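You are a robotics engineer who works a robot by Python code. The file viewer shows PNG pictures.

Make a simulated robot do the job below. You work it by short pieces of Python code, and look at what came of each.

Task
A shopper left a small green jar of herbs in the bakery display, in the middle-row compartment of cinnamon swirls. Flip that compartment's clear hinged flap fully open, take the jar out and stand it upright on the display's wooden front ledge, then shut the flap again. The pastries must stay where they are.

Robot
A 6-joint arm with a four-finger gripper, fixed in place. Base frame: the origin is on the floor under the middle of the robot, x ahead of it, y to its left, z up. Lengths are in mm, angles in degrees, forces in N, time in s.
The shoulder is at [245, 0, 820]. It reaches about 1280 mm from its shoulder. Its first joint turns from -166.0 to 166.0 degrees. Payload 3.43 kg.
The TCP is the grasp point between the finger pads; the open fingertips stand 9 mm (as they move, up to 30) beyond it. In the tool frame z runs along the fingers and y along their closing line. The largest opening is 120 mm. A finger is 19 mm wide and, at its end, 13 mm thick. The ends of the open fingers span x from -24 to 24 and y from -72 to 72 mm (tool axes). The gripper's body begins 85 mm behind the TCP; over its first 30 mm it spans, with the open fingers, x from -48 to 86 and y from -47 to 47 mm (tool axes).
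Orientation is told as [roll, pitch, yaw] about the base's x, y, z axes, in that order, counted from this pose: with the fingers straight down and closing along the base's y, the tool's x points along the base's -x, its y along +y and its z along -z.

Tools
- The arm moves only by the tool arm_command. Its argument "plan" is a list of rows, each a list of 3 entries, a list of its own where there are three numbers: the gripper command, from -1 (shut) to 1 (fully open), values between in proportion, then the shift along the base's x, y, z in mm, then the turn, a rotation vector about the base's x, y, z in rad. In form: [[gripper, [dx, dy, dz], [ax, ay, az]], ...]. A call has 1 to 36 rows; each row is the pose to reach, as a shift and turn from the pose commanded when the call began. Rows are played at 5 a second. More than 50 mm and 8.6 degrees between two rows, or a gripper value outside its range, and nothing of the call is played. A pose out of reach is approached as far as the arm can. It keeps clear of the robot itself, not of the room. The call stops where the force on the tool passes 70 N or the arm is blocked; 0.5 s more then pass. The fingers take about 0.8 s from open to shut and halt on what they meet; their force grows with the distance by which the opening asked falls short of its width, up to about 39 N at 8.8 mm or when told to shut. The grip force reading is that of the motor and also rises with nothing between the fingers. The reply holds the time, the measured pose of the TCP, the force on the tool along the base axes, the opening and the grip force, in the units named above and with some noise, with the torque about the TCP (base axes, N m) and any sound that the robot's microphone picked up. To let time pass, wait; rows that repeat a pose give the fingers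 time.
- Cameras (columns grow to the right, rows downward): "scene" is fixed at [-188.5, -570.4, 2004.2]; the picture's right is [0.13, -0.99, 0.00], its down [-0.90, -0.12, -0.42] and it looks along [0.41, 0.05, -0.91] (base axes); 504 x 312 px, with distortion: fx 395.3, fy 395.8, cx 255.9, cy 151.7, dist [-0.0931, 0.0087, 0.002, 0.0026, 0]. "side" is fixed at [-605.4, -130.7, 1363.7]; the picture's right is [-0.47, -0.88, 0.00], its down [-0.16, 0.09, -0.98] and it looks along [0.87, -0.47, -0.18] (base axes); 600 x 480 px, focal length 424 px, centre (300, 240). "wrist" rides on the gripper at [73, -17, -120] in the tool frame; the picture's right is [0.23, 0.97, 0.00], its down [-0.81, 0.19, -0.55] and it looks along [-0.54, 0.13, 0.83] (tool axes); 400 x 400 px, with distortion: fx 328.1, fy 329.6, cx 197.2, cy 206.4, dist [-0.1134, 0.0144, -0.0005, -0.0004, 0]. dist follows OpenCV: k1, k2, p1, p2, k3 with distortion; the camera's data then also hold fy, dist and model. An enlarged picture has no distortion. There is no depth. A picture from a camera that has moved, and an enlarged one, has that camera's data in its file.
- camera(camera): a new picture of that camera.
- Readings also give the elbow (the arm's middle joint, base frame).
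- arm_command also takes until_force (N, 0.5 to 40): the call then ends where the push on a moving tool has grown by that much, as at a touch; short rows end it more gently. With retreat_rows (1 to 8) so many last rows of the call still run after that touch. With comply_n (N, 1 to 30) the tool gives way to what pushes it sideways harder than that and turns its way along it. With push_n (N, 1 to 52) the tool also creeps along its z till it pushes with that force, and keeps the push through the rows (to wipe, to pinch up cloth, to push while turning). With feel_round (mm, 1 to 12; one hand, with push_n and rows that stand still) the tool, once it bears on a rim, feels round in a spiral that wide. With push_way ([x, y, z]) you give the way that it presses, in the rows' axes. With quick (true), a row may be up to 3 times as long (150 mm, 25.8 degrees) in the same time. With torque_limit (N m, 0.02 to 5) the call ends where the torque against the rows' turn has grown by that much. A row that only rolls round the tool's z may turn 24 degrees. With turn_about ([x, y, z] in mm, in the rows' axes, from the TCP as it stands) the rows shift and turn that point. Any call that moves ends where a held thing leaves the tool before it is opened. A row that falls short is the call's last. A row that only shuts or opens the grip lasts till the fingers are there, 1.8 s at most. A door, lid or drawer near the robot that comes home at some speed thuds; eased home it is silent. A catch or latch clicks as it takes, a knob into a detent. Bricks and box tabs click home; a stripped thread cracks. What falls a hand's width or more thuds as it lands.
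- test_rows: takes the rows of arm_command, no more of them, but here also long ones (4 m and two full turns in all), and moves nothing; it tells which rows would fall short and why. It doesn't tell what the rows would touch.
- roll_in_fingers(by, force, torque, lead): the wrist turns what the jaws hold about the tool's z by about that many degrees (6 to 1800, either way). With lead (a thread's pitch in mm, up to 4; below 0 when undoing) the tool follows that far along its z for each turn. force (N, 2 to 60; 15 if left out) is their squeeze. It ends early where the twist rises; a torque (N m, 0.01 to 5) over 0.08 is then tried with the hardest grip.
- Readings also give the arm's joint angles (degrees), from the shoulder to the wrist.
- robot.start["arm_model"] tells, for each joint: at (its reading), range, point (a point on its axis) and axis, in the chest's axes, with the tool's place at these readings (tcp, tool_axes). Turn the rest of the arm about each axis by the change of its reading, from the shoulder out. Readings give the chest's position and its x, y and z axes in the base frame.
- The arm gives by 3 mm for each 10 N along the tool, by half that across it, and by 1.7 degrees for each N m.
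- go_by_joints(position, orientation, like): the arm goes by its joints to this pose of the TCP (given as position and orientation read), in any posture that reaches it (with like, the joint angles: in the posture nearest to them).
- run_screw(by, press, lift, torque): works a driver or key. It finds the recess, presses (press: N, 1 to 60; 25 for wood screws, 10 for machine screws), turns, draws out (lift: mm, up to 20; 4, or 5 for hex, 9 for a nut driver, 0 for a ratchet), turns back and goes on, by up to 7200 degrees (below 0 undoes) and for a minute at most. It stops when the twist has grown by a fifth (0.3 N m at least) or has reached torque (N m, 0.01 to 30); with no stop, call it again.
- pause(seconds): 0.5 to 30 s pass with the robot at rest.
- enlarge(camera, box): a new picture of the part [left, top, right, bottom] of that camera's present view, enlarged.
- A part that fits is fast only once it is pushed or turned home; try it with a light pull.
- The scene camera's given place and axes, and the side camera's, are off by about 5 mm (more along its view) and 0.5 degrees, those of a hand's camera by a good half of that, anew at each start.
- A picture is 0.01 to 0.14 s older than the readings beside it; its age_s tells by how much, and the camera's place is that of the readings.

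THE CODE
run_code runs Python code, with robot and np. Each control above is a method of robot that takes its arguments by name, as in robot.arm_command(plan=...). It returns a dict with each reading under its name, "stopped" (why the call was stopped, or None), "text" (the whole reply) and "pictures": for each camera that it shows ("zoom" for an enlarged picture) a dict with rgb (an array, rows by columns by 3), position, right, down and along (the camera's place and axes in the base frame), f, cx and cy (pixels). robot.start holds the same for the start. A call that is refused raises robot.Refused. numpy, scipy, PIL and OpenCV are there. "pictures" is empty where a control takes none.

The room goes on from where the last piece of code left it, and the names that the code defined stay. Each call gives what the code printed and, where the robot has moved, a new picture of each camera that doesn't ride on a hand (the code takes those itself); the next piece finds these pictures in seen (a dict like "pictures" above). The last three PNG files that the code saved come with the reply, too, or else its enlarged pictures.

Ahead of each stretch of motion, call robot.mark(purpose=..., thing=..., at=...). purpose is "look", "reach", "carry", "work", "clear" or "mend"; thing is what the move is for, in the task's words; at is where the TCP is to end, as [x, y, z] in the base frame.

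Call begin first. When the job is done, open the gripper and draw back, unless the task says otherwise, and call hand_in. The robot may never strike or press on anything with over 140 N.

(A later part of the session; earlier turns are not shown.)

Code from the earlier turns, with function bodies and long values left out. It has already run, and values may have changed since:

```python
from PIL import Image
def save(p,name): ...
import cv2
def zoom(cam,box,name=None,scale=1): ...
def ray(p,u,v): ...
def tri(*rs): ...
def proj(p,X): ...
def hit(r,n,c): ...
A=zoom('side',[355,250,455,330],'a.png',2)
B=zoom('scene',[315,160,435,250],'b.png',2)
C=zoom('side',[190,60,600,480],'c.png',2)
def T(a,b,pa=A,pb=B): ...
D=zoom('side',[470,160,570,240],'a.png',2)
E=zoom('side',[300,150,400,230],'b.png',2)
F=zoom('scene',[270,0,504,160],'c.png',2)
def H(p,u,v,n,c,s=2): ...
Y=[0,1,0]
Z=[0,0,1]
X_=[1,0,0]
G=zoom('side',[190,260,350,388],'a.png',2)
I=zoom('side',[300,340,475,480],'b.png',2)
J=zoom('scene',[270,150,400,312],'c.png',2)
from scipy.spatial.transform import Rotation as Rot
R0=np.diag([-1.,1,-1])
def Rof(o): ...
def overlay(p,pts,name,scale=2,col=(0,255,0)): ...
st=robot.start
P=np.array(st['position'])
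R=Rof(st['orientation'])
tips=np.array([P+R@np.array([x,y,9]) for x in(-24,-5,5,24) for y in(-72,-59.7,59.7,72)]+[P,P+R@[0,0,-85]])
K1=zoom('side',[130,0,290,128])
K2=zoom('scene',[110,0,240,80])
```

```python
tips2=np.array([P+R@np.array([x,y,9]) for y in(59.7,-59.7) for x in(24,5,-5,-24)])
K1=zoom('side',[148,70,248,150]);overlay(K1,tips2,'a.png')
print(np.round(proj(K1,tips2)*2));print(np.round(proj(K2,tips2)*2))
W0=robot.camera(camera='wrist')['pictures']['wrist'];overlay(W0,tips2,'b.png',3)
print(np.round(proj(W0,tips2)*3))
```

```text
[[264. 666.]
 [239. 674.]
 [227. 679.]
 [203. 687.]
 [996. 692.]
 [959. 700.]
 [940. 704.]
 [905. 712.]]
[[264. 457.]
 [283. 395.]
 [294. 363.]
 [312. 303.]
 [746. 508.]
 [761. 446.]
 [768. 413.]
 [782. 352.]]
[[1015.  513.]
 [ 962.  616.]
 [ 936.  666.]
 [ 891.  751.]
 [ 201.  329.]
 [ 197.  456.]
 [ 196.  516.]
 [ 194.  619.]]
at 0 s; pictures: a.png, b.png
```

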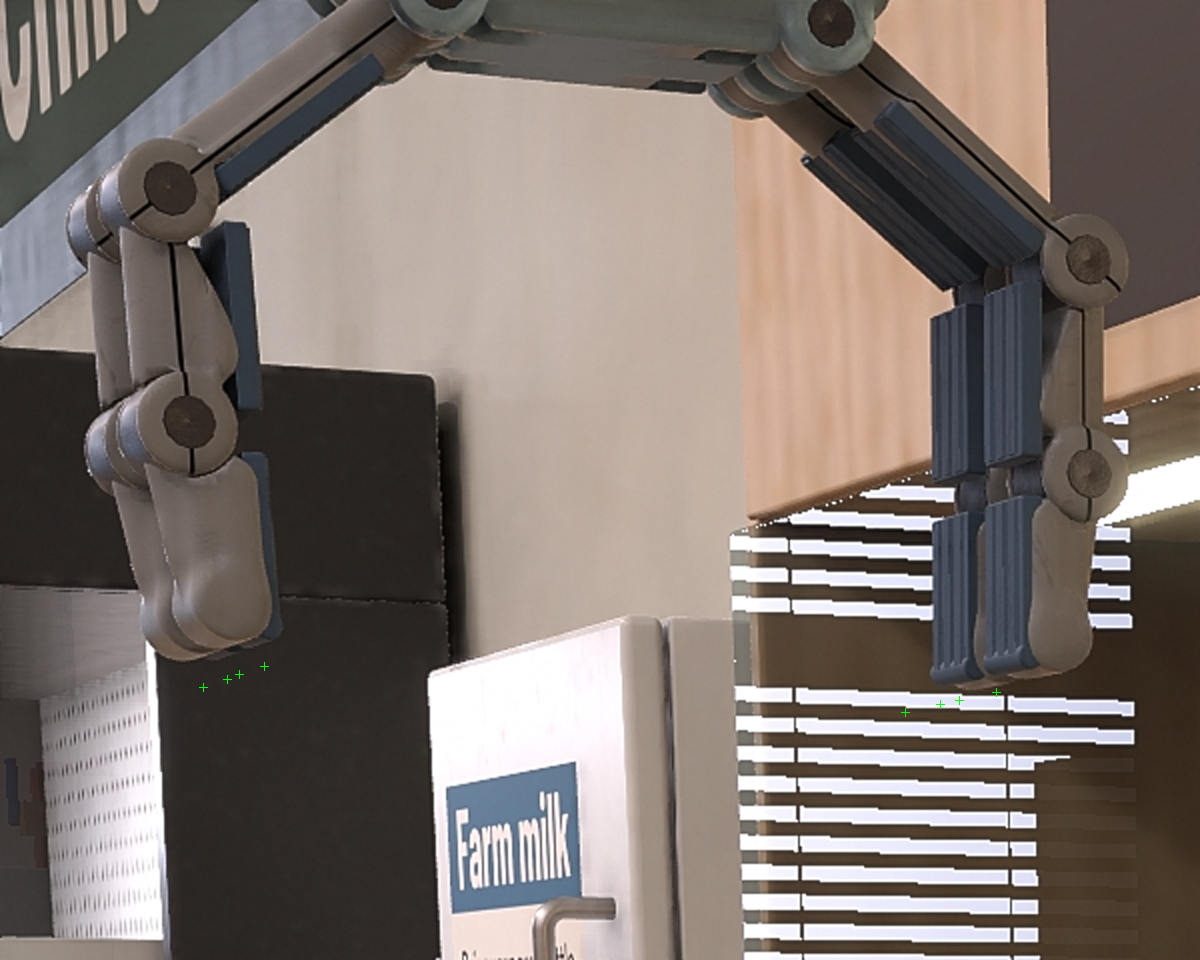

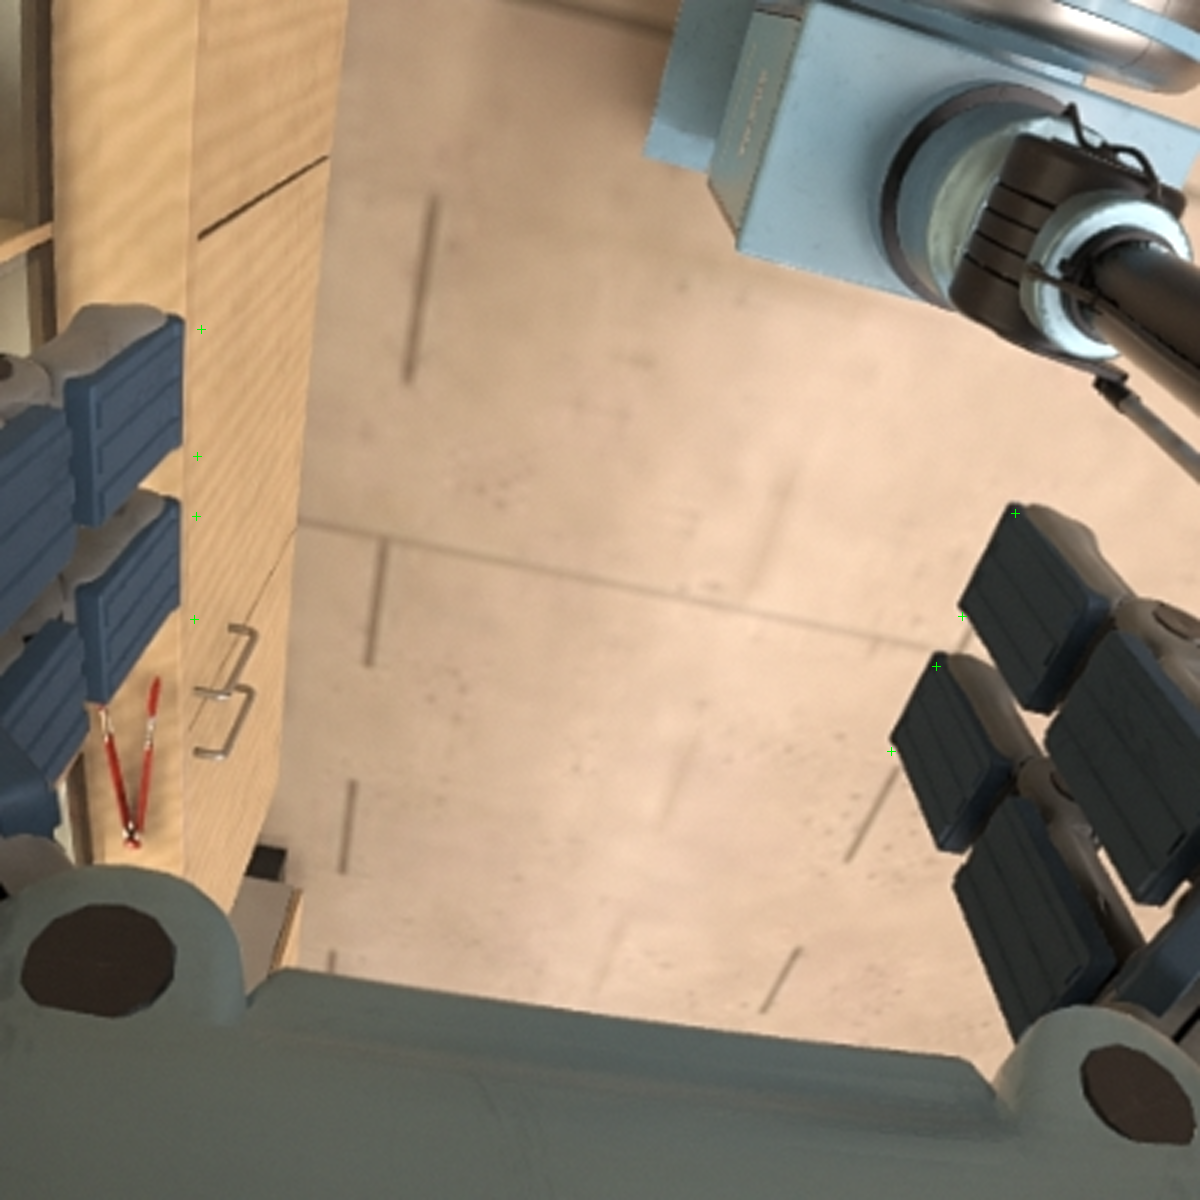

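```python
from scipy.optimize import least_squares
OBS=[]  # (cam,pic,u,v,key,sigma_px)
def ob(cam,p,key,u,v,s=2,sg=1.0): OBS.append((cam,p,u/s,v/s,key,sg))
FIX={}
for i,t in enumerate(tips2): FIX['t%d'%i]=t
for k,uv in {'t0':(283,637),'t4':(1021,668),'t5':(985,674),'t6':(966,678),'t7':(932,684)}.items(): ob('side',K1,k,*uv,sg=2)
for k,uv in {'t0':(289,475),'t1':(308,414),'t2':(317,384),'t3':(336,323),'t4':(776,523)}.items(): ob('scene',K2,k,*uv,sg=2)
for k,uv in {'t0':(1011,502),'t1':(958,607),'t2':(934,652),'t3':(889,740),'t4':(184,316),'t5':(182,445),'t6':(180,499),'t7':(180,606)}.items(): ob('wrist',W0,k,*uv,s=3,sg=2)
for k,a,b in [('mpf',(266,292),(446,76)),('mpn',(740,468),(441,449)),('lid',(935,358),(598,461)),('lnt',(861,731),(428,568)),('lnb',(851,906),(407,585)),('lft',(191,447),(435,52))]:
    ob('side',A,k,*a,sg=1.5);ob('scene',B,k,*b)
ob('side',I,'lpf',499,299);ob('scene',B,'lpf',285,319);ob('side',I,'lpn',748,486);ob('scene',B,'lpn',274,613)
ob('side',C,'upn',797,209);ob('scene',B,'upn',744,137)
ob('side',G,'tg1',425,498,sg=2);ob('scene',F,'tg1',252,211);ob('wrist',W0,'tg1',158,678,s=3)
ob('side',G,'tg0',325,312,sg=2);ob('scene',F,'tg0',294,28,sg=2)
ob('side',G,'cpf',650,395);ob('scene',F,'cpf',344,243);ob('side',G,'cpn',774,485);ob('scene',F,'cpn',336,356)
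ob('side',G,'d1',296,532);ob('scene',F,'d1',234,135);ob('wrist',W0,'d1',195,752,s=3)
ob('side',G,'d2',354,594);ob('scene',F,'d2',229,200);ob('wrist',W0,'d2',195,691,s=3)
ob('side',G,'gap',325,498);ob('wrist',W0,'gap',199,238,s=3)
ob('side',I,'snt',818,638);ob('scene',J,'snt',526,432)
ob('side',C,'cnt',823,259);ob('scene',B,'cnt',716,313);ob('side',C,'cnb',821,296);ob('scene',B,'cnb',673,349)
SAMEZ=[('mpf','mpn'),('lnt','lft'),('lpf','lpn'),('lpf','cpf'),('lpf','cpn'),('d1','d2')]
SAMEXY=[('mpf','lpf'),('mpn','lpn'),('mpn','upn'),('lnt','lnb'),('lnt','snt'),('lnt','cnt'),('lnt','cnb')]
SAMEY=[('mpf','mpn'),('lnt','lft'),('lpf','cpf'),('lpf','cpn')]
cams=['side','scene','wrist']
def corr(p,c):
    M=np.stack([p['right'],p['down'],p['along']],1);M2=M@Rot.from_rotvec(np.radians(c[3:])).as_matrix()
    q=dict(p);q['position']=np.array(p['position'])+M@c[:3];q['right'],q['down'],q['along']=M2.T
    return q
def BA():
    global CAL,PT
    keys=sorted({o[4] for o in OBS}-set(FIX))
    x0=[0.]*19
    for k in keys: x0+=list(tri(*[ray(o[1],o[2],o[3]) for o in OBS if o[4]==k])[0])
    def un(x): return {c:x[6*i:6*i+6] for i,c in enumerate(cams)},x[18],{**FIX,**{k:x[19+3*i:22+3*i] for i,k in enumerate(keys)}}
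    def res(x):
        c,yaw,pt=un(x);r=[]
        for cam,p,u,v,k,sg in OBS: r+=list((proj(corr(p,c[cam]),pt[k])[0]-[u,v])/sg)
        for cam in cams: r+=list(c[cam]/(np.array([4,4,7,.4,.4,.4])*(.55 if cam=='wrist' else 1)))
        for a,b in SAMEZ: r.append((pt[a][2]-pt[b][2])/.5)
        for a,b in SAMEXY: r+=list((pt[a][:2]-pt[b][:2])/.5)
        for a,b in SAMEY: d=pt[a]-pt[b];r.append((d[1]-np.radians(yaw)*d[0])/.5)
        return np.array(r)
    s=least_squares(res,x0,loss='soft_l1');CAL,yaw,PT=un(s.x)
    print('yaw',round(yaw,2),{c:np.round(CAL[c],2).tolist() for c in cams})
    for k in keys: print(k,np.round(PT[k],1),[round(float(np.hypot(*s.fun[2*i:2*i+2])),1) for i,o in enumerate(OBS) if o[4]==k])
BA()
cs=lambda p:corr(p,CAL['side']);cc=lambda p:corr(p,CAL['scene']);cw=lambda p:corr(p,CAL['wrist'])
yf=PT['mpn'][1]
print('flap top',H(cs(D),522,510,Y,yf),H(cs(E),383,416,Y,yf))
print('bar',H(cc(B),334,255,Z,PT['mpn'][2]),H(cc(B),316,255,Z,PT['mpn'][2]),H(cc(B),350,255,Z,PT['mpn'][2]),H(cs(A),330,402,Z,PT['mpn'][2]))
```

```text
yaw 0.18 {'side': [1.15, -0.27, 4.39, -0.19, -0.33, -0.29], 'scene': [-2.65, 0.07, 5.87, 0.4, -0.4, 0.19], 'wrist': [1.06, 1.64, 2.14, -0.01, 0.12, 0.19]}
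cnb [  50.7 -797.  1304. ] [0.3, 0.2]
cnt [  50.5 -797.  1337. ] [0.5, 0.2]
cpf [ 820.4 -788.7  780.8] [0.5, 1.0]
cpn [ 680.8 -789.1  780.9] [0.6, 1.4]
d1 [1094.7 -685.2  623.6] [0.6, 1.1, 0.3]
d2 [ 995.2 -685.5  623.6] [0.5, 1.1, 0.2]
gap [ 329.9 -447.3  966.4] [0.5, 74.2]
lft [ 249.9 -796.4 1037.8] [0.5, 0.8]
lid [  79.4 -839.3 1095.8] [0.5, 0.6]
lnb [  50.6 -797.1 1004.1] [0.2, 0.4]
lnt [  50.6 -797.  1037.8] [0.6, 1.3]
lpf [ 220.7 -790.6  780.8] [0.4, 0.5]
lpn [  81.1 -790.7  780.8] [0.4, 3.2]
mpf [ 220.6 -790.7 1080.6] [1.1, 0.7]
mpn [  80.9 -790.8 1080.6] [2.3, 0.4]
snt [  50.5 -797.   739.1] [0.1, 1.3]
tg0 [1169.8 -732.7  727.7] [0.1, 0.2]
tg1 [ 914.6 -700.4  706.2] [0.6, 1.1, 0.4]
upn [  80.9 -790.5 1380.5] [0.6, 0.6]
flap top [-136.7 -790.8 1293.5] [ 440.6 -790.8 1293.5]
bar [ 146.8 -752.1 1080.6] [ 146.  -745.7 1080.6] [ 147.5 -757.7 1080.6] [ 149.5 -751.3 1080.6]
at 0 s; pictures: none, as the robot has not moved
```

```python
OBS[:]=[o for o in OBS if o[4]!='gap'];BA()
from scipy.spatial.transform import Slerp
def Rx(a): return Rot.from_euler('x',a,degrees=True).as_matrix()
def Rz(a): return Rot.from_euler('z',a,degrees=True).as_matrix()
def Rh(al): return Rx(al-90)@R0     # tool toward -y, al degrees below level, closing in the y-z plane
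g=lambda w: float(np.clip(w/60-1,-1,1))
CMD=[np.array(st['position'],float),Rof(st['orientation'])]
def rows(poses,base=None):
    p0,r0=base or CMD
    return [[float(gr),[float(a) for a in (np.array(p)-p0)],[float(a) for a in Rot.from_matrix(r@r0.T).as_rotvec()]] for gr,p,r in poses]
def steps(poses):
    pp=[CMD[0]]+[p[1] for p in poses];rr=[CMD[1]]+[p[2] for p in poses]
    return round(max(np.linalg.norm(np.array(a)-b) for a,b in zip(pp,pp[1:])),1),round(max(np.degrees(Rot.from_matrix(a@b.T).magnitude()) for a,b in zip(rr,rr[1:])),1)
def go(poses,**kw):
    global LAST
    r=robot.arm_command(plan=rows(poses),**kw);LAST=r
    if r['stopped'] or 'comply_n' in kw or 'push_n' in kw: CMD[:]=[np.array(r['position'],float),Rof(r['orientation'])]
    else: CMD[:]=[np.array(poses[-1][1],float),poses[-1][2]]
    print(r['text']);print('stopped:',r['stopped'],'cmd',np.round(poses[-1][1],1))
    return r
ease=lambda t:t*t*(3-2*t)
def bez(ps,t):
    ps=[np.array(p,float) for p in ps]
    while len(ps)>1: ps=[a*(1-t)+b*t for a,b in zip(ps,ps[1:])]
    return ps[0]
def slerp(a,b,t): return Rot.from_rotvec(Rot.from_matrix(b@a.T).as_rotvec()*float(np.clip(t,0,1))).as_matrix()@a
BAR=np.array([151,-752,1080.6]);HG=np.array([151,-793,1292.])
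def arc(th,al,off=8): 
    r=Rh(al);return HG+Rx(th)@(BAR-HG)-off*r[:,2],r
alf=lambda th:25+th*35/110
pre,Rp=arc(0,25,85)
n=17
app=[(g(120-80*ease((i+1)/n)),bez([CMD[0],pre-130*Rp[:,2],pre],ease((i+1)/n)),slerp(CMD[1],Rp,ease((i+1)/n))) for i in range(n)]
print(pre,Rp[:,2],steps(app))
print(robot.test_rows(plan=rows(app+[(-1,*arc(t,alf(t))) for t in range(0,141,10)]))['text'])
```

```text
yaw 0.15 {'side': [0.21, -0.61, 3.82, -0.22, -0.28, -0.24], 'scene': [-2.88, 0.08, 5.93, 0.39, -0.39, 0.23], 'wrist': [1.22, 1.84, 2.09, 0.08, 0.06, 0.08]}
cnb [  50.5 -796.9 1303.6] [0.3, 0.2]
cnt [  50.4 -796.9 1336.6] [0.4, 0.2]
cpf [ 820.7 -789.1  779.8] [0.5, 1.0]
cpn [ 681.  -789.3  779.9] [0.6, 1.4]
d1 [1095.2 -685.7  622.5] [0.5, 1.1, 0.3]
d2 [ 995.7 -685.9  622.5] [0.4, 1.1, 0.1]
lft [ 249.8 -796.5 1037.2] [0.4, 0.8]
lid [  79.2 -839.3 1095.2] [0.5, 0.5]
lnb [  50.5 -796.9 1003.4] [0.2, 0.4]
lnt [  50.4 -796.9 1037.2] [0.6, 1.3]
lpf [ 220.6 -790.6  779.9] [0.4, 0.5]
lpn [  81.  -790.6  779.8] [0.4, 3.2]
mpf [ 220.6 -790.7 1080. ] [1.2, 0.7]
mpn [  80.7 -790.8 1080. ] [2.4, 0.4]
snt [  50.3 -796.9  738. ] [0.2, 1.3]
tg0 [1170.3 -733.3  726.6] [0.1, 0.2]
tg1 [ 914.9 -701.   705.3] [0.8, 1.0, 0.3]
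upn [  80.8 -790.4 1380.2] [0.6, 0.6]
[ 151.         -674.9638381  1116.52255225] [ 0.         -0.90630779 -0.42261826] (np.float64(44.8), np.float64(5.7))
would fall short: row 31, 32 (row 31: joint 3 at its end (1 is at the shoulder); short by 39.0 mm and 3.0 degrees; no clear posture reaches the last pose from here; it does with the tool turned by [-30.0, 0.0, 0.0] degrees about the base axes)
at 0 s; pictures: scene, side
```

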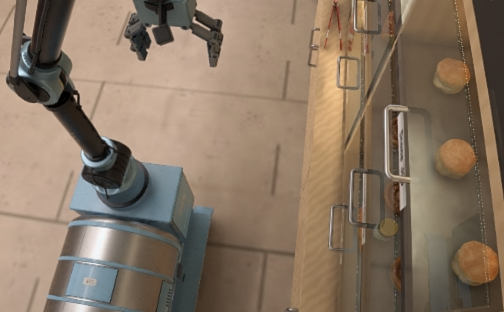

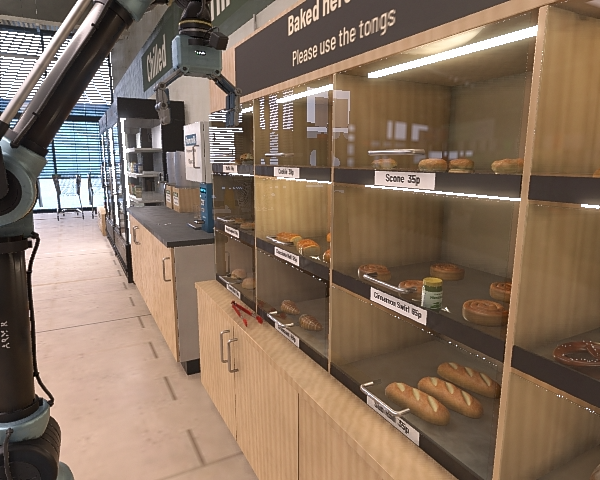

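```python
robot.mark(purpose='reach',thing="handle of the cinnamon swirl compartment's flap",at=[float(a) for a in arc(0,25)[0]])
r=go(app)
W1=robot.camera(camera='wrist')['pictures']['wrist']
chk=[PT['mpn'],PT['mpf'],PT['lid'],PT['lnt'],PT['lft'],PT['lnb']]+[[x,-752,1080] for x in(100,125,150,175,200)]
overlay(cw(W1),chk,'a.png',3)
```

```text
time: 4.6
position: [147.7, -674.1, 1117.3]
orientation: [-65.1, 0.2, -0.1]
ft_force: [-0.8, -0.4, 0.0]
wrist_torque: [0.04, 0.0, -0.03]
width: 39.6
gripper_force: 0.1
joint angles: [103.9, -7.5, 0.0, 102.0, 27.6, 28.5, -120.2]
elbow: [260.5, 63.0, 1314.4]
joints allow a turn about the tool's z of: [290.0, -50.0]
chest position: [255.7, 0.9, 817.0]
chest axes: [[0.9999, 0.0, -0.0132], [0.0, 1.0, 0.0], [0.0132, 0.0, 0.9999]]
stopped: None cmd [ 151.  -675.  1116.5]
at 5 s; pictures: scene, side, a.png
```

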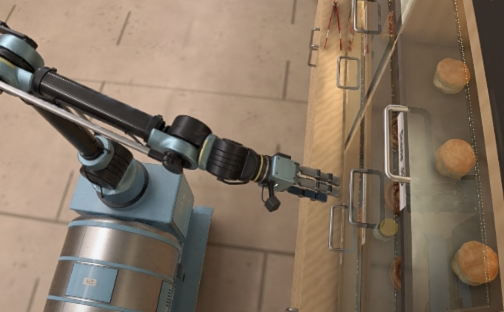

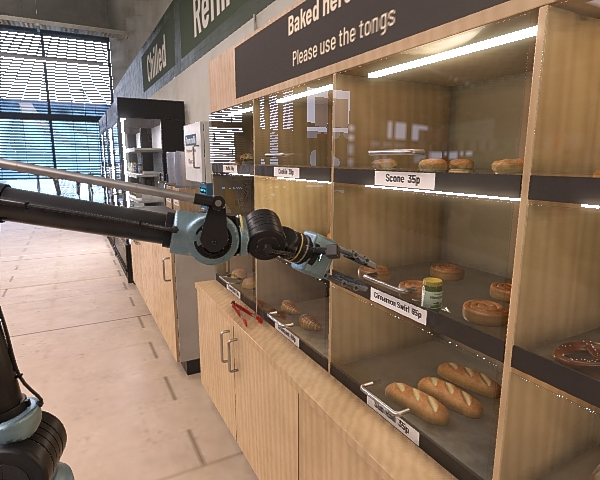

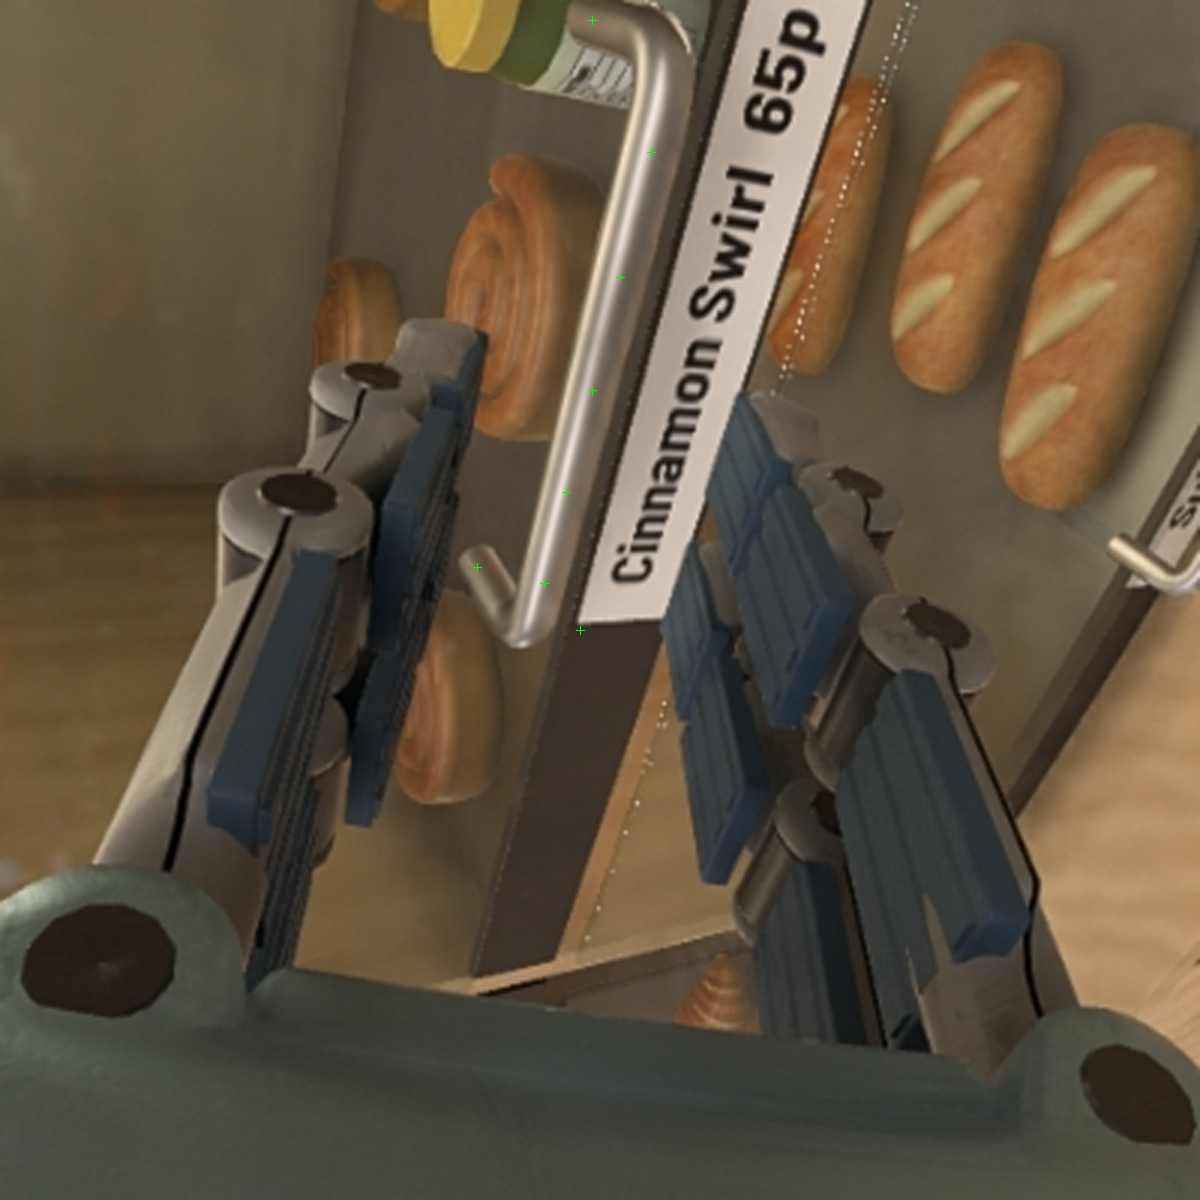

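```python
ob('wrist',W1,'mpf',475,558,s=3,sg=1.5);ob('wrist',W1,'mpn',580,10,s=3,sg=2);ob('wrist',W1,'lft',579,625,s=3);ob('wrist',W1,'lpf',1117,545,s=3)
BA()
n=5
ps=[(g(40),*arc(0,25,85-77*ease((i+1)/n))) for i in range(n)]+[(-1,*arc(0,25))]
r=go(ps)
W2=robot.camera(camera='wrist')['pictures']['wrist'];overlay(cw(W2),chk,'a.png',2)
S=zoom('side',[330,230,450,326],'b.png',2)
```

```text
yaw 0.11 {'side': [0.58, 0.52, 2.9, -0.15, -0.26, -0.34], 'scene': [-3.06, 0.63, 4.44, 0.39, -0.36, 0.27], 'wrist': [1.41, 1.96, 2.01, 0.08, 0.01, 0.1]}
cnb [  49.4 -797.3 1304.4] [0.4, 0.2]
cnt [  49.2 -797.4 1337.4] [0.6, 0.2]
cpf [ 819.5 -790.1  781. ] [0.5, 1.1]
cpn [ 679.8 -790.3  781.1] [0.6, 1.3]
d1 [1094.4 -687.1  623.4] [0.5, 1.1, 0.3]
d2 [ 994.8 -687.2  623.4] [0.4, 1.1, 0.2]
lft [ 248.6 -797.  1037.9] [0.6, 0.9, 0.3]
lid [  78.  -839.7 1096.1] [0.6, 0.7]
lnb [  49.3 -797.4 1004.2] [0.3, 0.5]
lnt [  49.2 -797.4 1038. ] [0.7, 1.3]
lpf [ 219.4 -791.3  781. ] [0.5, 0.5, 0.7]
lpn [  79.6 -791.1  780.9] [0.4, 3.3]
mpf [ 219.3 -791.3 1080.9] [0.8, 0.8, 1.0]
mpn [  79.5 -791.3 1080.9] [1.9, 0.5, 1.4]
snt [  49.1 -797.5  739.2] [0.1, 1.3]
tg0 [1169.5 -734.6  727.6] [0.1, 0.3]
tg1 [ 914.3 -702.1  706.1] [0.7, 1.1, 0.4]
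upn [  79.6 -790.9 1381.1] [0.6, 0.7]
time: 7.0
position: [147.4, -744.7, 1084.3]
orientation: [-65.1, 0.3, -0.1]
ft_force: [-0.4, 1.7, 0.9]
wrist_torque: [0.04, 0.02, -0.06]
width: 10.9
gripper_force: 38.9
joint angles: [102.1, 1.4, 0.0, 107.0, 24.4, 27.7, -116.6]
elbow: [242.4, -10.6, 1317.2]
joints allow a turn about the tool's z of: [280.0, -60.0]
chest position: [255.7, 0.9, 817.0]
chest axes: [[0.9999, 0.0, -0.0132], [0.0, 1.0, 0.0001], [0.0132, -0.0001, 0.9999]]
stopped: None cmd [ 151.  -744.7 1084. ]
at 7 s; pictures: scene, side, a.png, b.png
```

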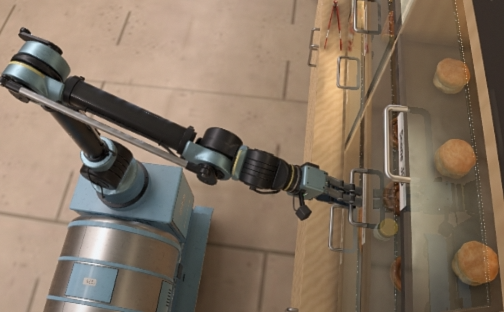

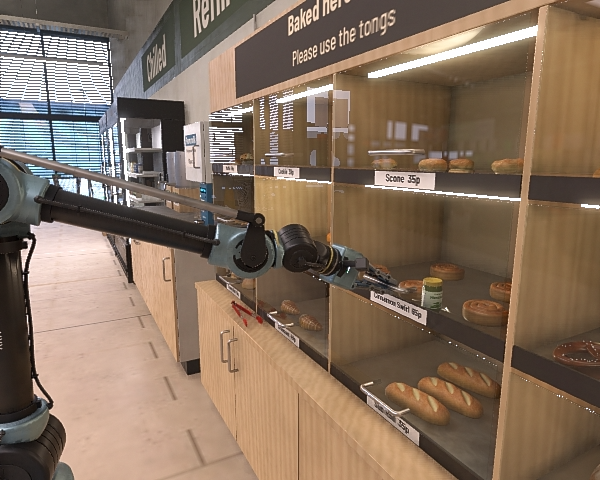

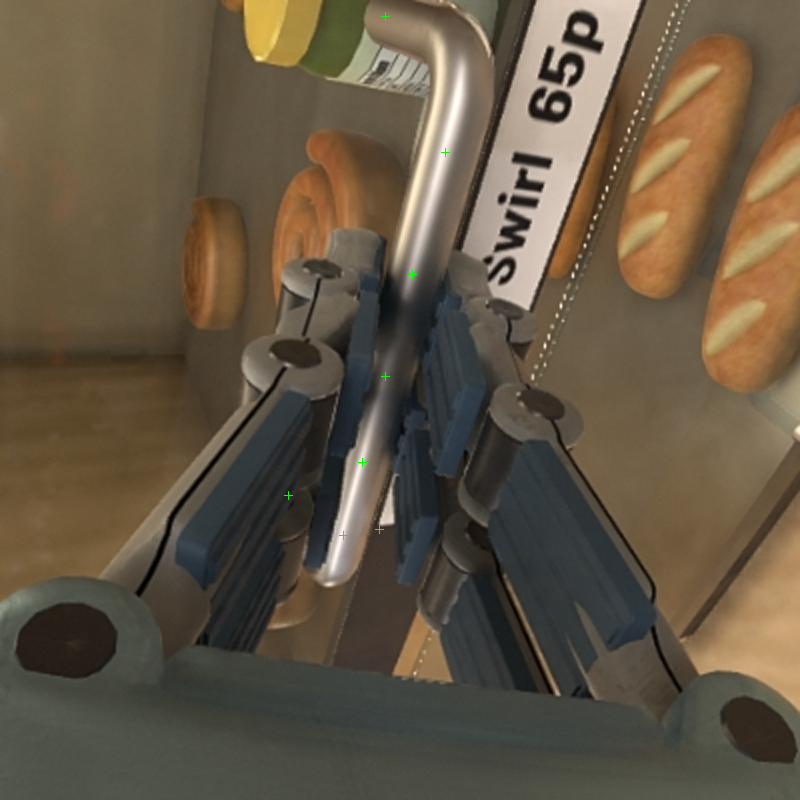

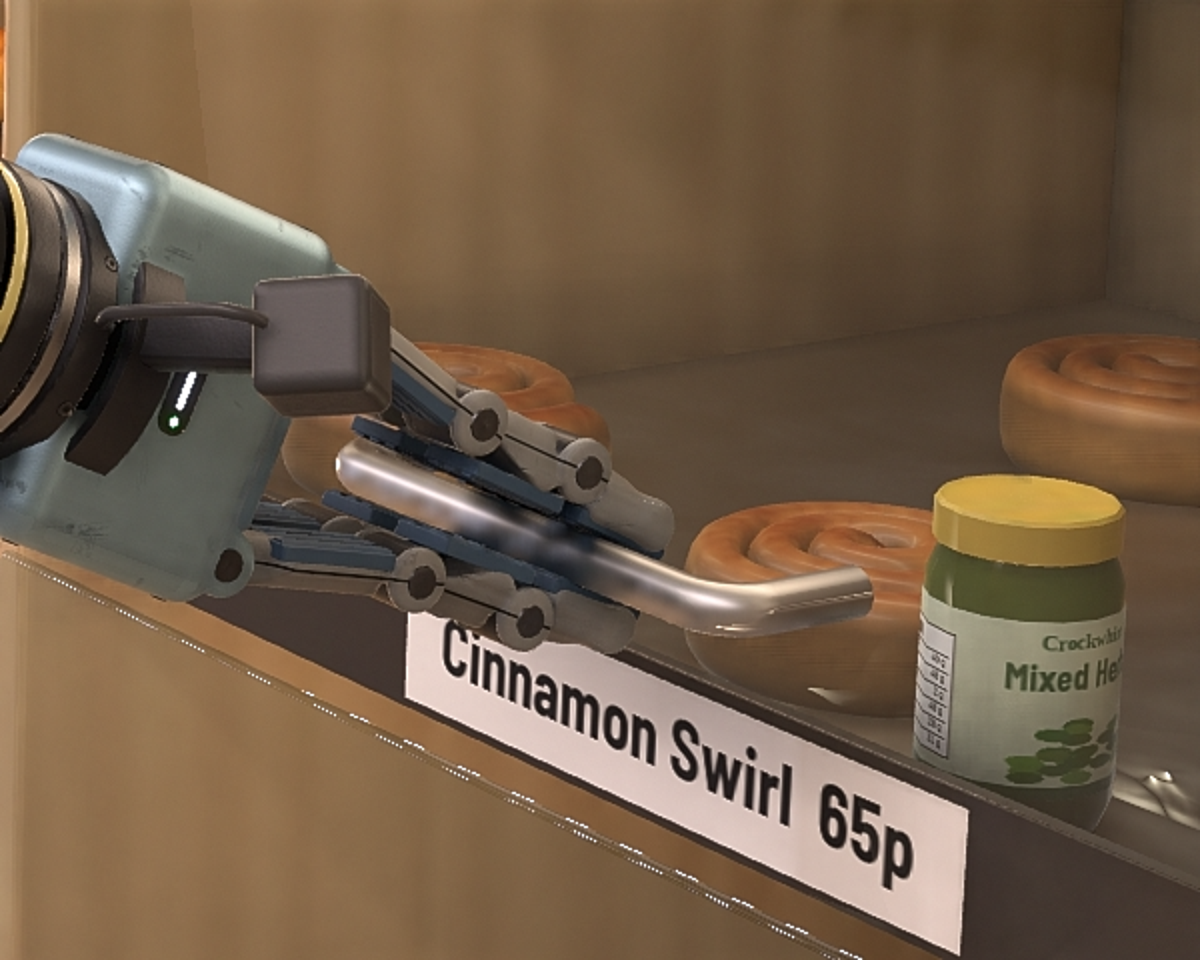

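```python
robot.mark(purpose='work',thing='clear hinged flap',at=[float(a) for a in arc(100,alf(100))[0]])
def rep(r,th):
    u=Rx(th)@(BAR-HG);u/=np.linalg.norm(u);t=np.cross([1,0,0],u);f=np.array(r['ft_force'])
    print('radial',round(f@u,1),'tangential',round(f@t,1))
n=12
ths=[45*ease((i+1)/n) for i in range(n)]
r=go([(-1,*arc(t,alf(t))) for t in ths]);rep(r,45)
W3=robot.camera(camera='wrist')['pictures']['wrist']
mv=lambda th,pts:[HG+Rx(th)@(np.array(p)-HG) for p in pts]
fl=[PT['mpn'],PT['mpf']]+[[x,-752,1080.6] for x in(100,125,150,175,200)]+[[x,-791,z] for x in(-138,440) for z in(1045,1293.5)]
overlay(cw(W3),mv(45,fl),'a.png',2)
S3=zoom('side',[240,150,540,330]);overlay(cs(S3),mv(45,fl),'b.png')
```

```text
time: 9.6
position: [149.9, -602.2, 1178.9]
orientation: [-49.9, 0.1, -0.2]
ft_force: [-0.5, 14.5, -18.2]
wrist_torque: [0.45, -0.07, 0.08]
width: 10.9
gripper_force: 38.8
joint angles: [105.3, -12.7, 0.0, 86.0, 18.0, 42.5, -112.8]
elbow: [275.7, 105.5, 1303.7]
joints allow a turn about the tool's z of: [280.0, -60.0]
chest position: [255.7, 1.1, 816.9]
chest axes: [[0.9999, 0.0, -0.0133], [0.0, 1.0, -0.0002], [0.0133, 0.0002, 0.9999]]
stopped: None cmd [ 151.  -608.3 1176.6]
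radial 22.2 tangential -7.0
at 10 s; pictures: scene, side, a.png, b.png
```

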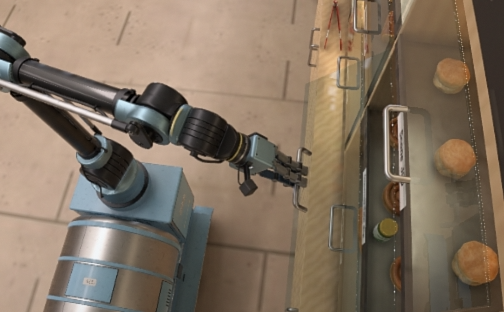

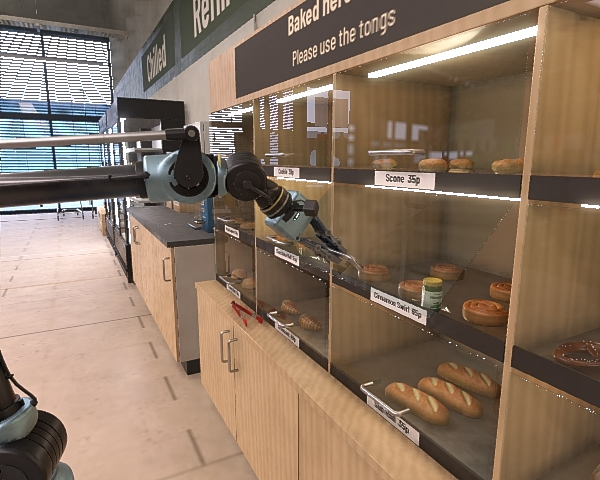

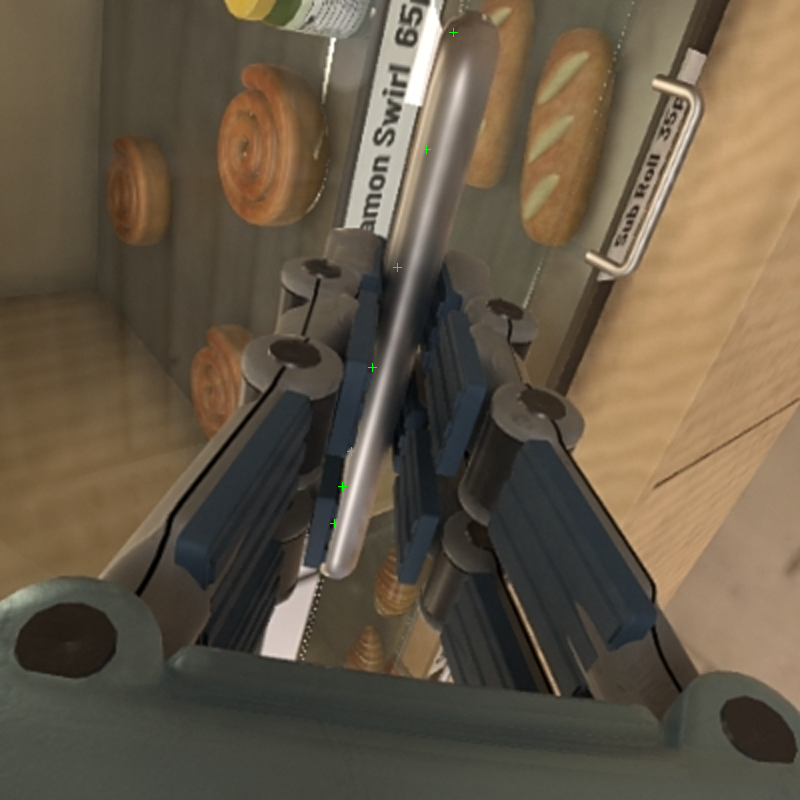

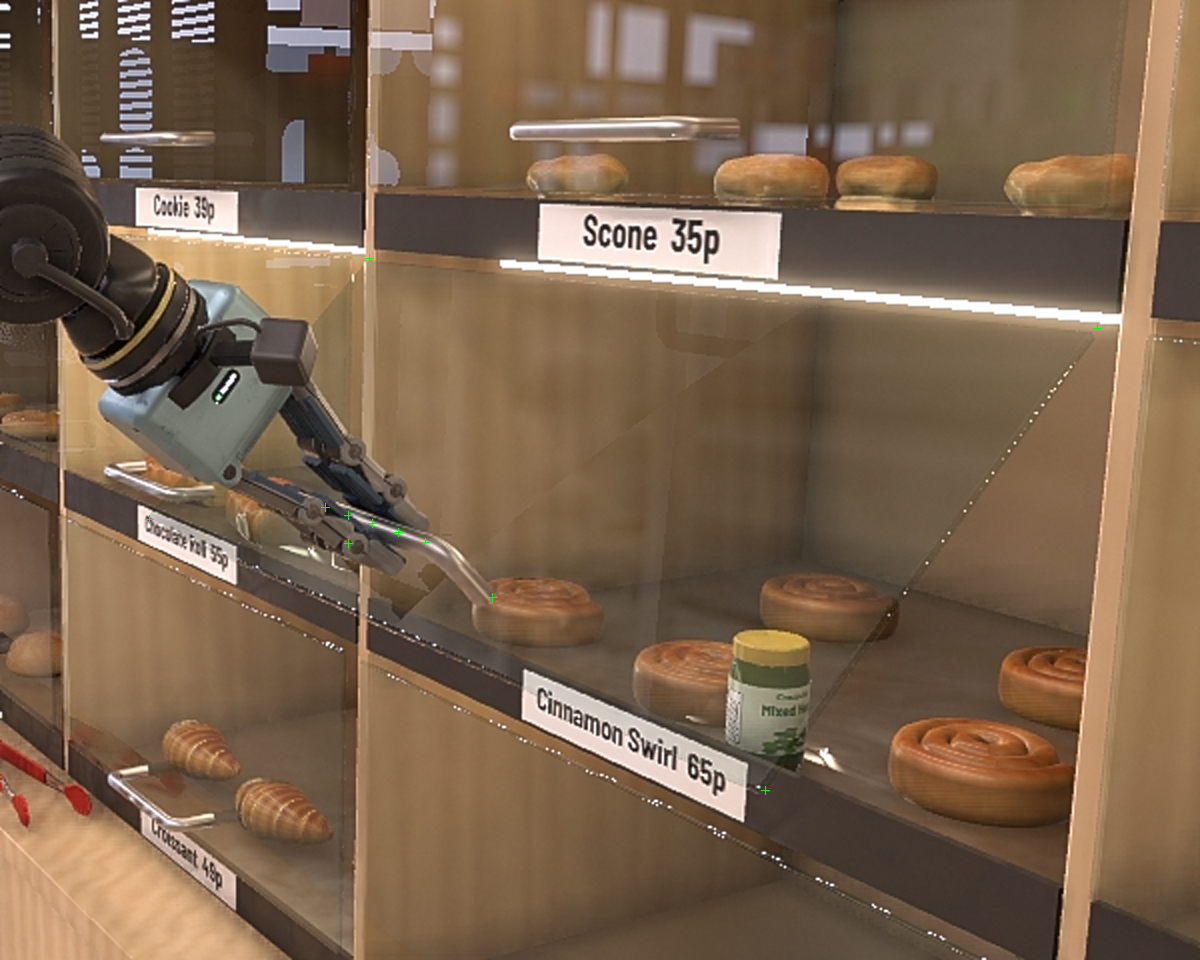

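```python
D2=zoom('side',[470,160,570,240],'a.png',2)
D3=zoom('side',[345,255,445,335],'b.png',2)
D4=zoom('scene',[250,135,370,215],'c.png',2)
```

```text
at 10 s; pictures: a.png, b.png, c.png
```

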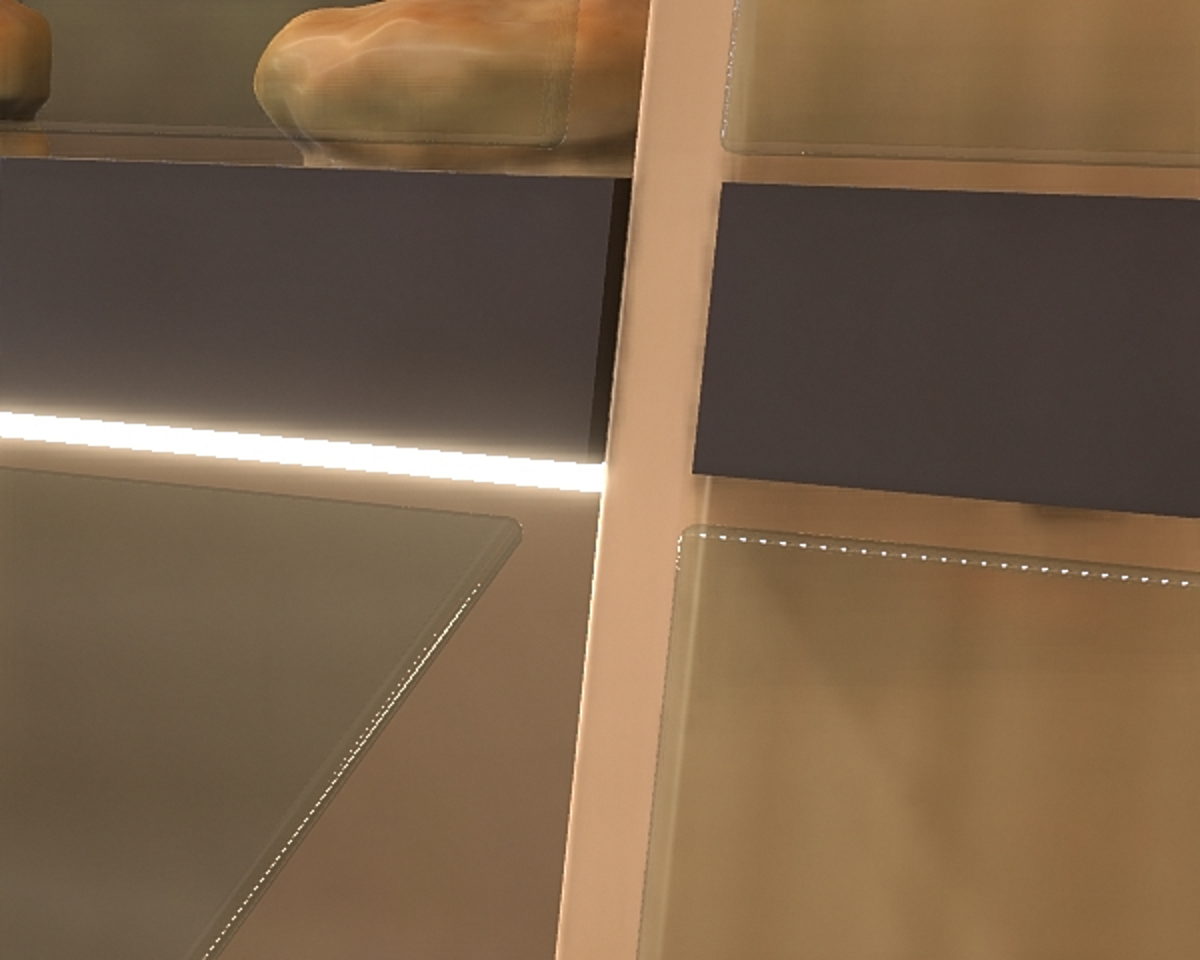

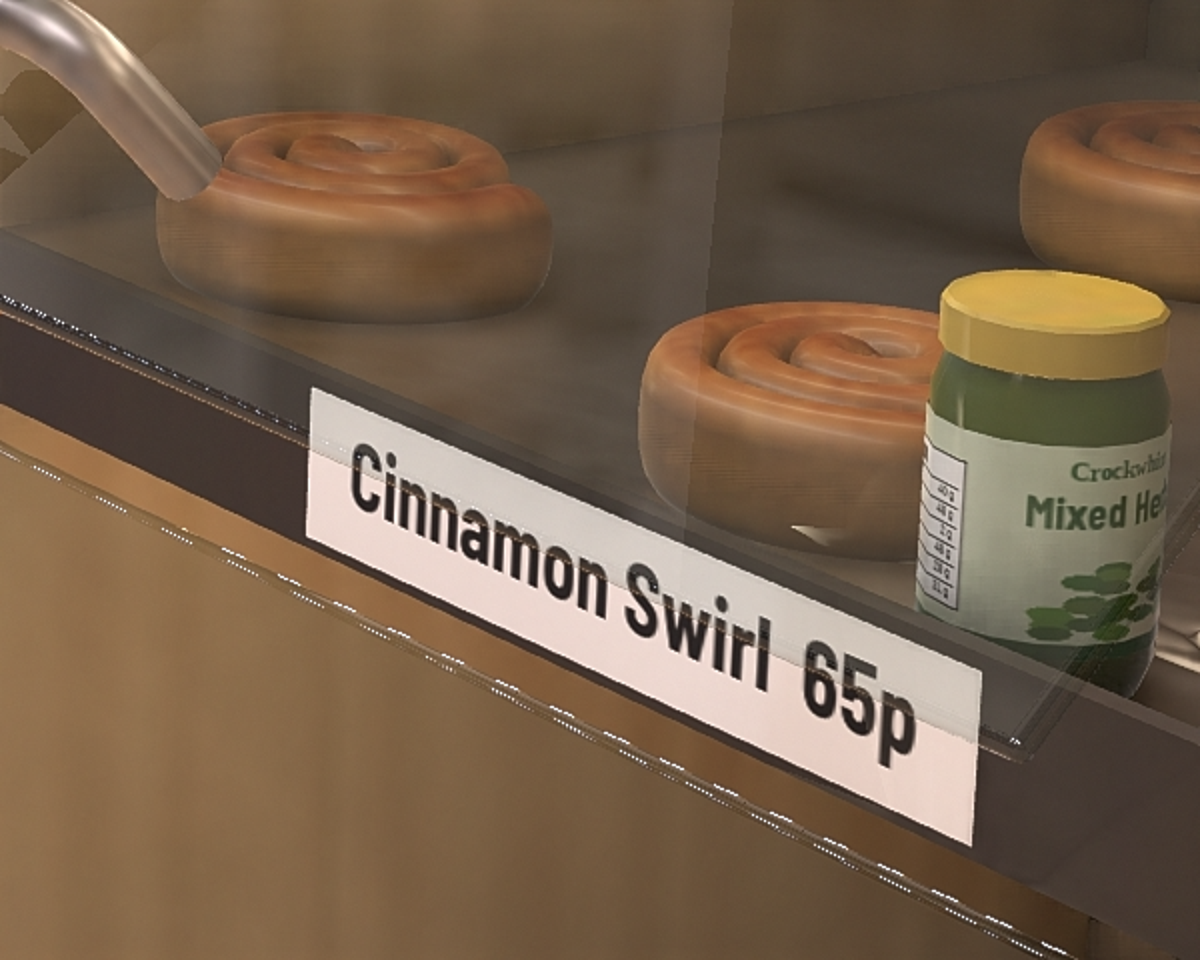

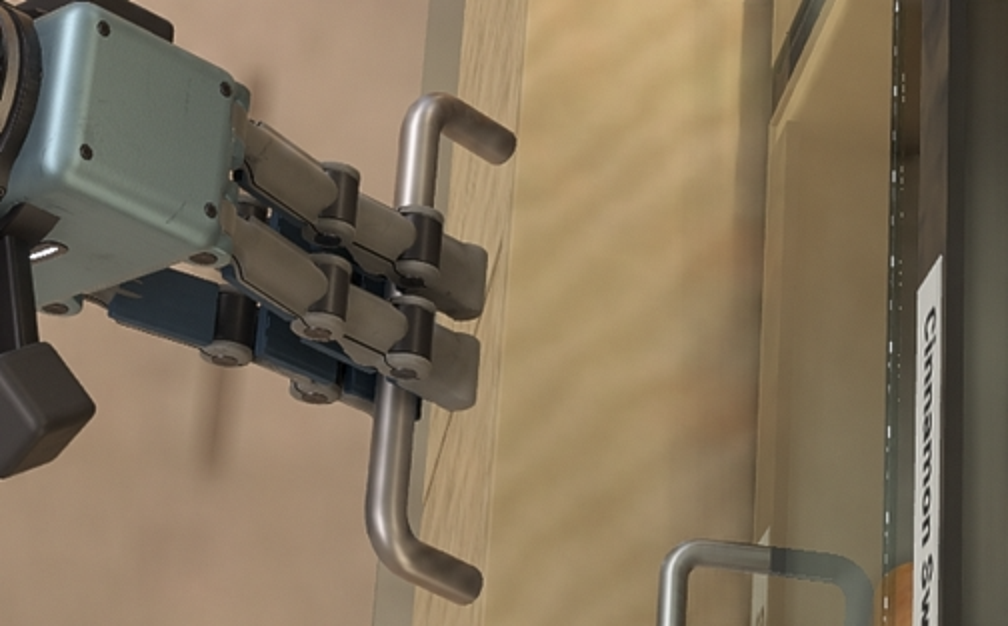

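```python
yf=PT['mpn'][1]
print('top corner',H(cs(D),519,508,Y,yf-2.5),H(cs(D2),513,520,X_,-138))
pn,e=T((193,176),(470,585),cs(D3),cc(D4));print(pn,e,H(cs(D3),193,176,X_,79.5),H(cs(A),737,470,X_,79.5))
print('free corner',H(cs(D3),1022,752,X_,-138))
for h in([-793,1292],[-791,1294.5],[-790,1295.5],[-789,1296]):
    a=PT['mpn'][1:]-h;b=pn[1:]-h
    b0=(np.array([147.4,-744.7,1084.3])+8*Rof([-65.1,.3,-.1])[:,2])[1:]-h;b1=(np.array(r['position'])+8*Rof(r['orientation'])[:,2])[1:]-h
    print(h,np.linalg.norm(a),np.linalg.norm(b),np.degrees(np.arctan2(b[0],-b[1])),np.linalg.norm(b0),np.linalg.norm(b1))
```

```text
top corner [-135.5 -793.8 1293.8] [-138.  -789.2 1292.5]
[  80.3 -638.9 1143.2] [0.3 0.3] [  79.5 -637.9 1143.6] [  79.5 -792.  1080.3]
free corner [-138.  -614.5 1118.7]
[-793, 1292] 211.0673349234473 214.2154289494573 46.002431979130165 215.0218280639618 219.29598167177352
[-791, 1294.5] 213.5605490676169 214.53694320559336 45.15107619440548 217.10781420015624 218.98292100861272
[-790, 1295.5] 214.56420265554144 214.53787544394112 44.77338636486953 217.91478171065566 218.70451358147193
[-789, 1296] 215.07248927808413 214.19115294521384 44.4892885189337 218.23515516272934 218.15431659071638
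at 10 s; pictures: none, as the robot has not moved
```

```python
HG=np.array([151,-790,1295.5]);BAR=np.array([151,-752,1080.3])
n=7
ths=[46+26*ease((i+1)/n) for i in range(n)]
r=go([(-1,*arc(t,alf(t))) for t in ths]);rep(r,72)
def barpos(r,off=8):
    b=(np.array(r['position'])+off*Rof(r['orientation'])[:,2]-HG)[1:];b0=(BAR-HG)[1:]
    return np.linalg.norm(b),np.degrees(np.arctan2(b[0],-b[1])-np.arctan2(b0[0],-b0[1]))
print(barpos(r))
S4=zoom('side',[240,170,440,330]);overlay(cs(S4),mv(72,fl),'b.png')
```

```text
time: 11.4
position: [148.5, -567.1, 1273.6]
orientation: [-41.8, -0.1, -0.1]
ft_force: [3.1, -0.1, -7.0]
wrist_torque: [0.29, -0.06, -0.12]
width: 11.6
gripper_force: 39.0
joint angles: [106.0, -11.1, 0.0, 70.6, 14.5, 50.2, -110.8]
elbow: [272.3, 93.1, 1305.8]
joints allow a turn about the tool's z of: [280.0, -60.0]
chest position: [255.8, 0.9, 816.9]
chest axes: [[0.9999, 0.0, -0.0133], [0.0, 1.0, 0.0001], [0.0133, -0.0001, 0.9999]]
stopped: None cmd [ 151.  -568.2 1271.1]
radial 0.9 tangential -6.9
(np.float64(219.344725286785), np.float64(72.68782859743165))
at 11 s; pictures: scene, side, b.png
```

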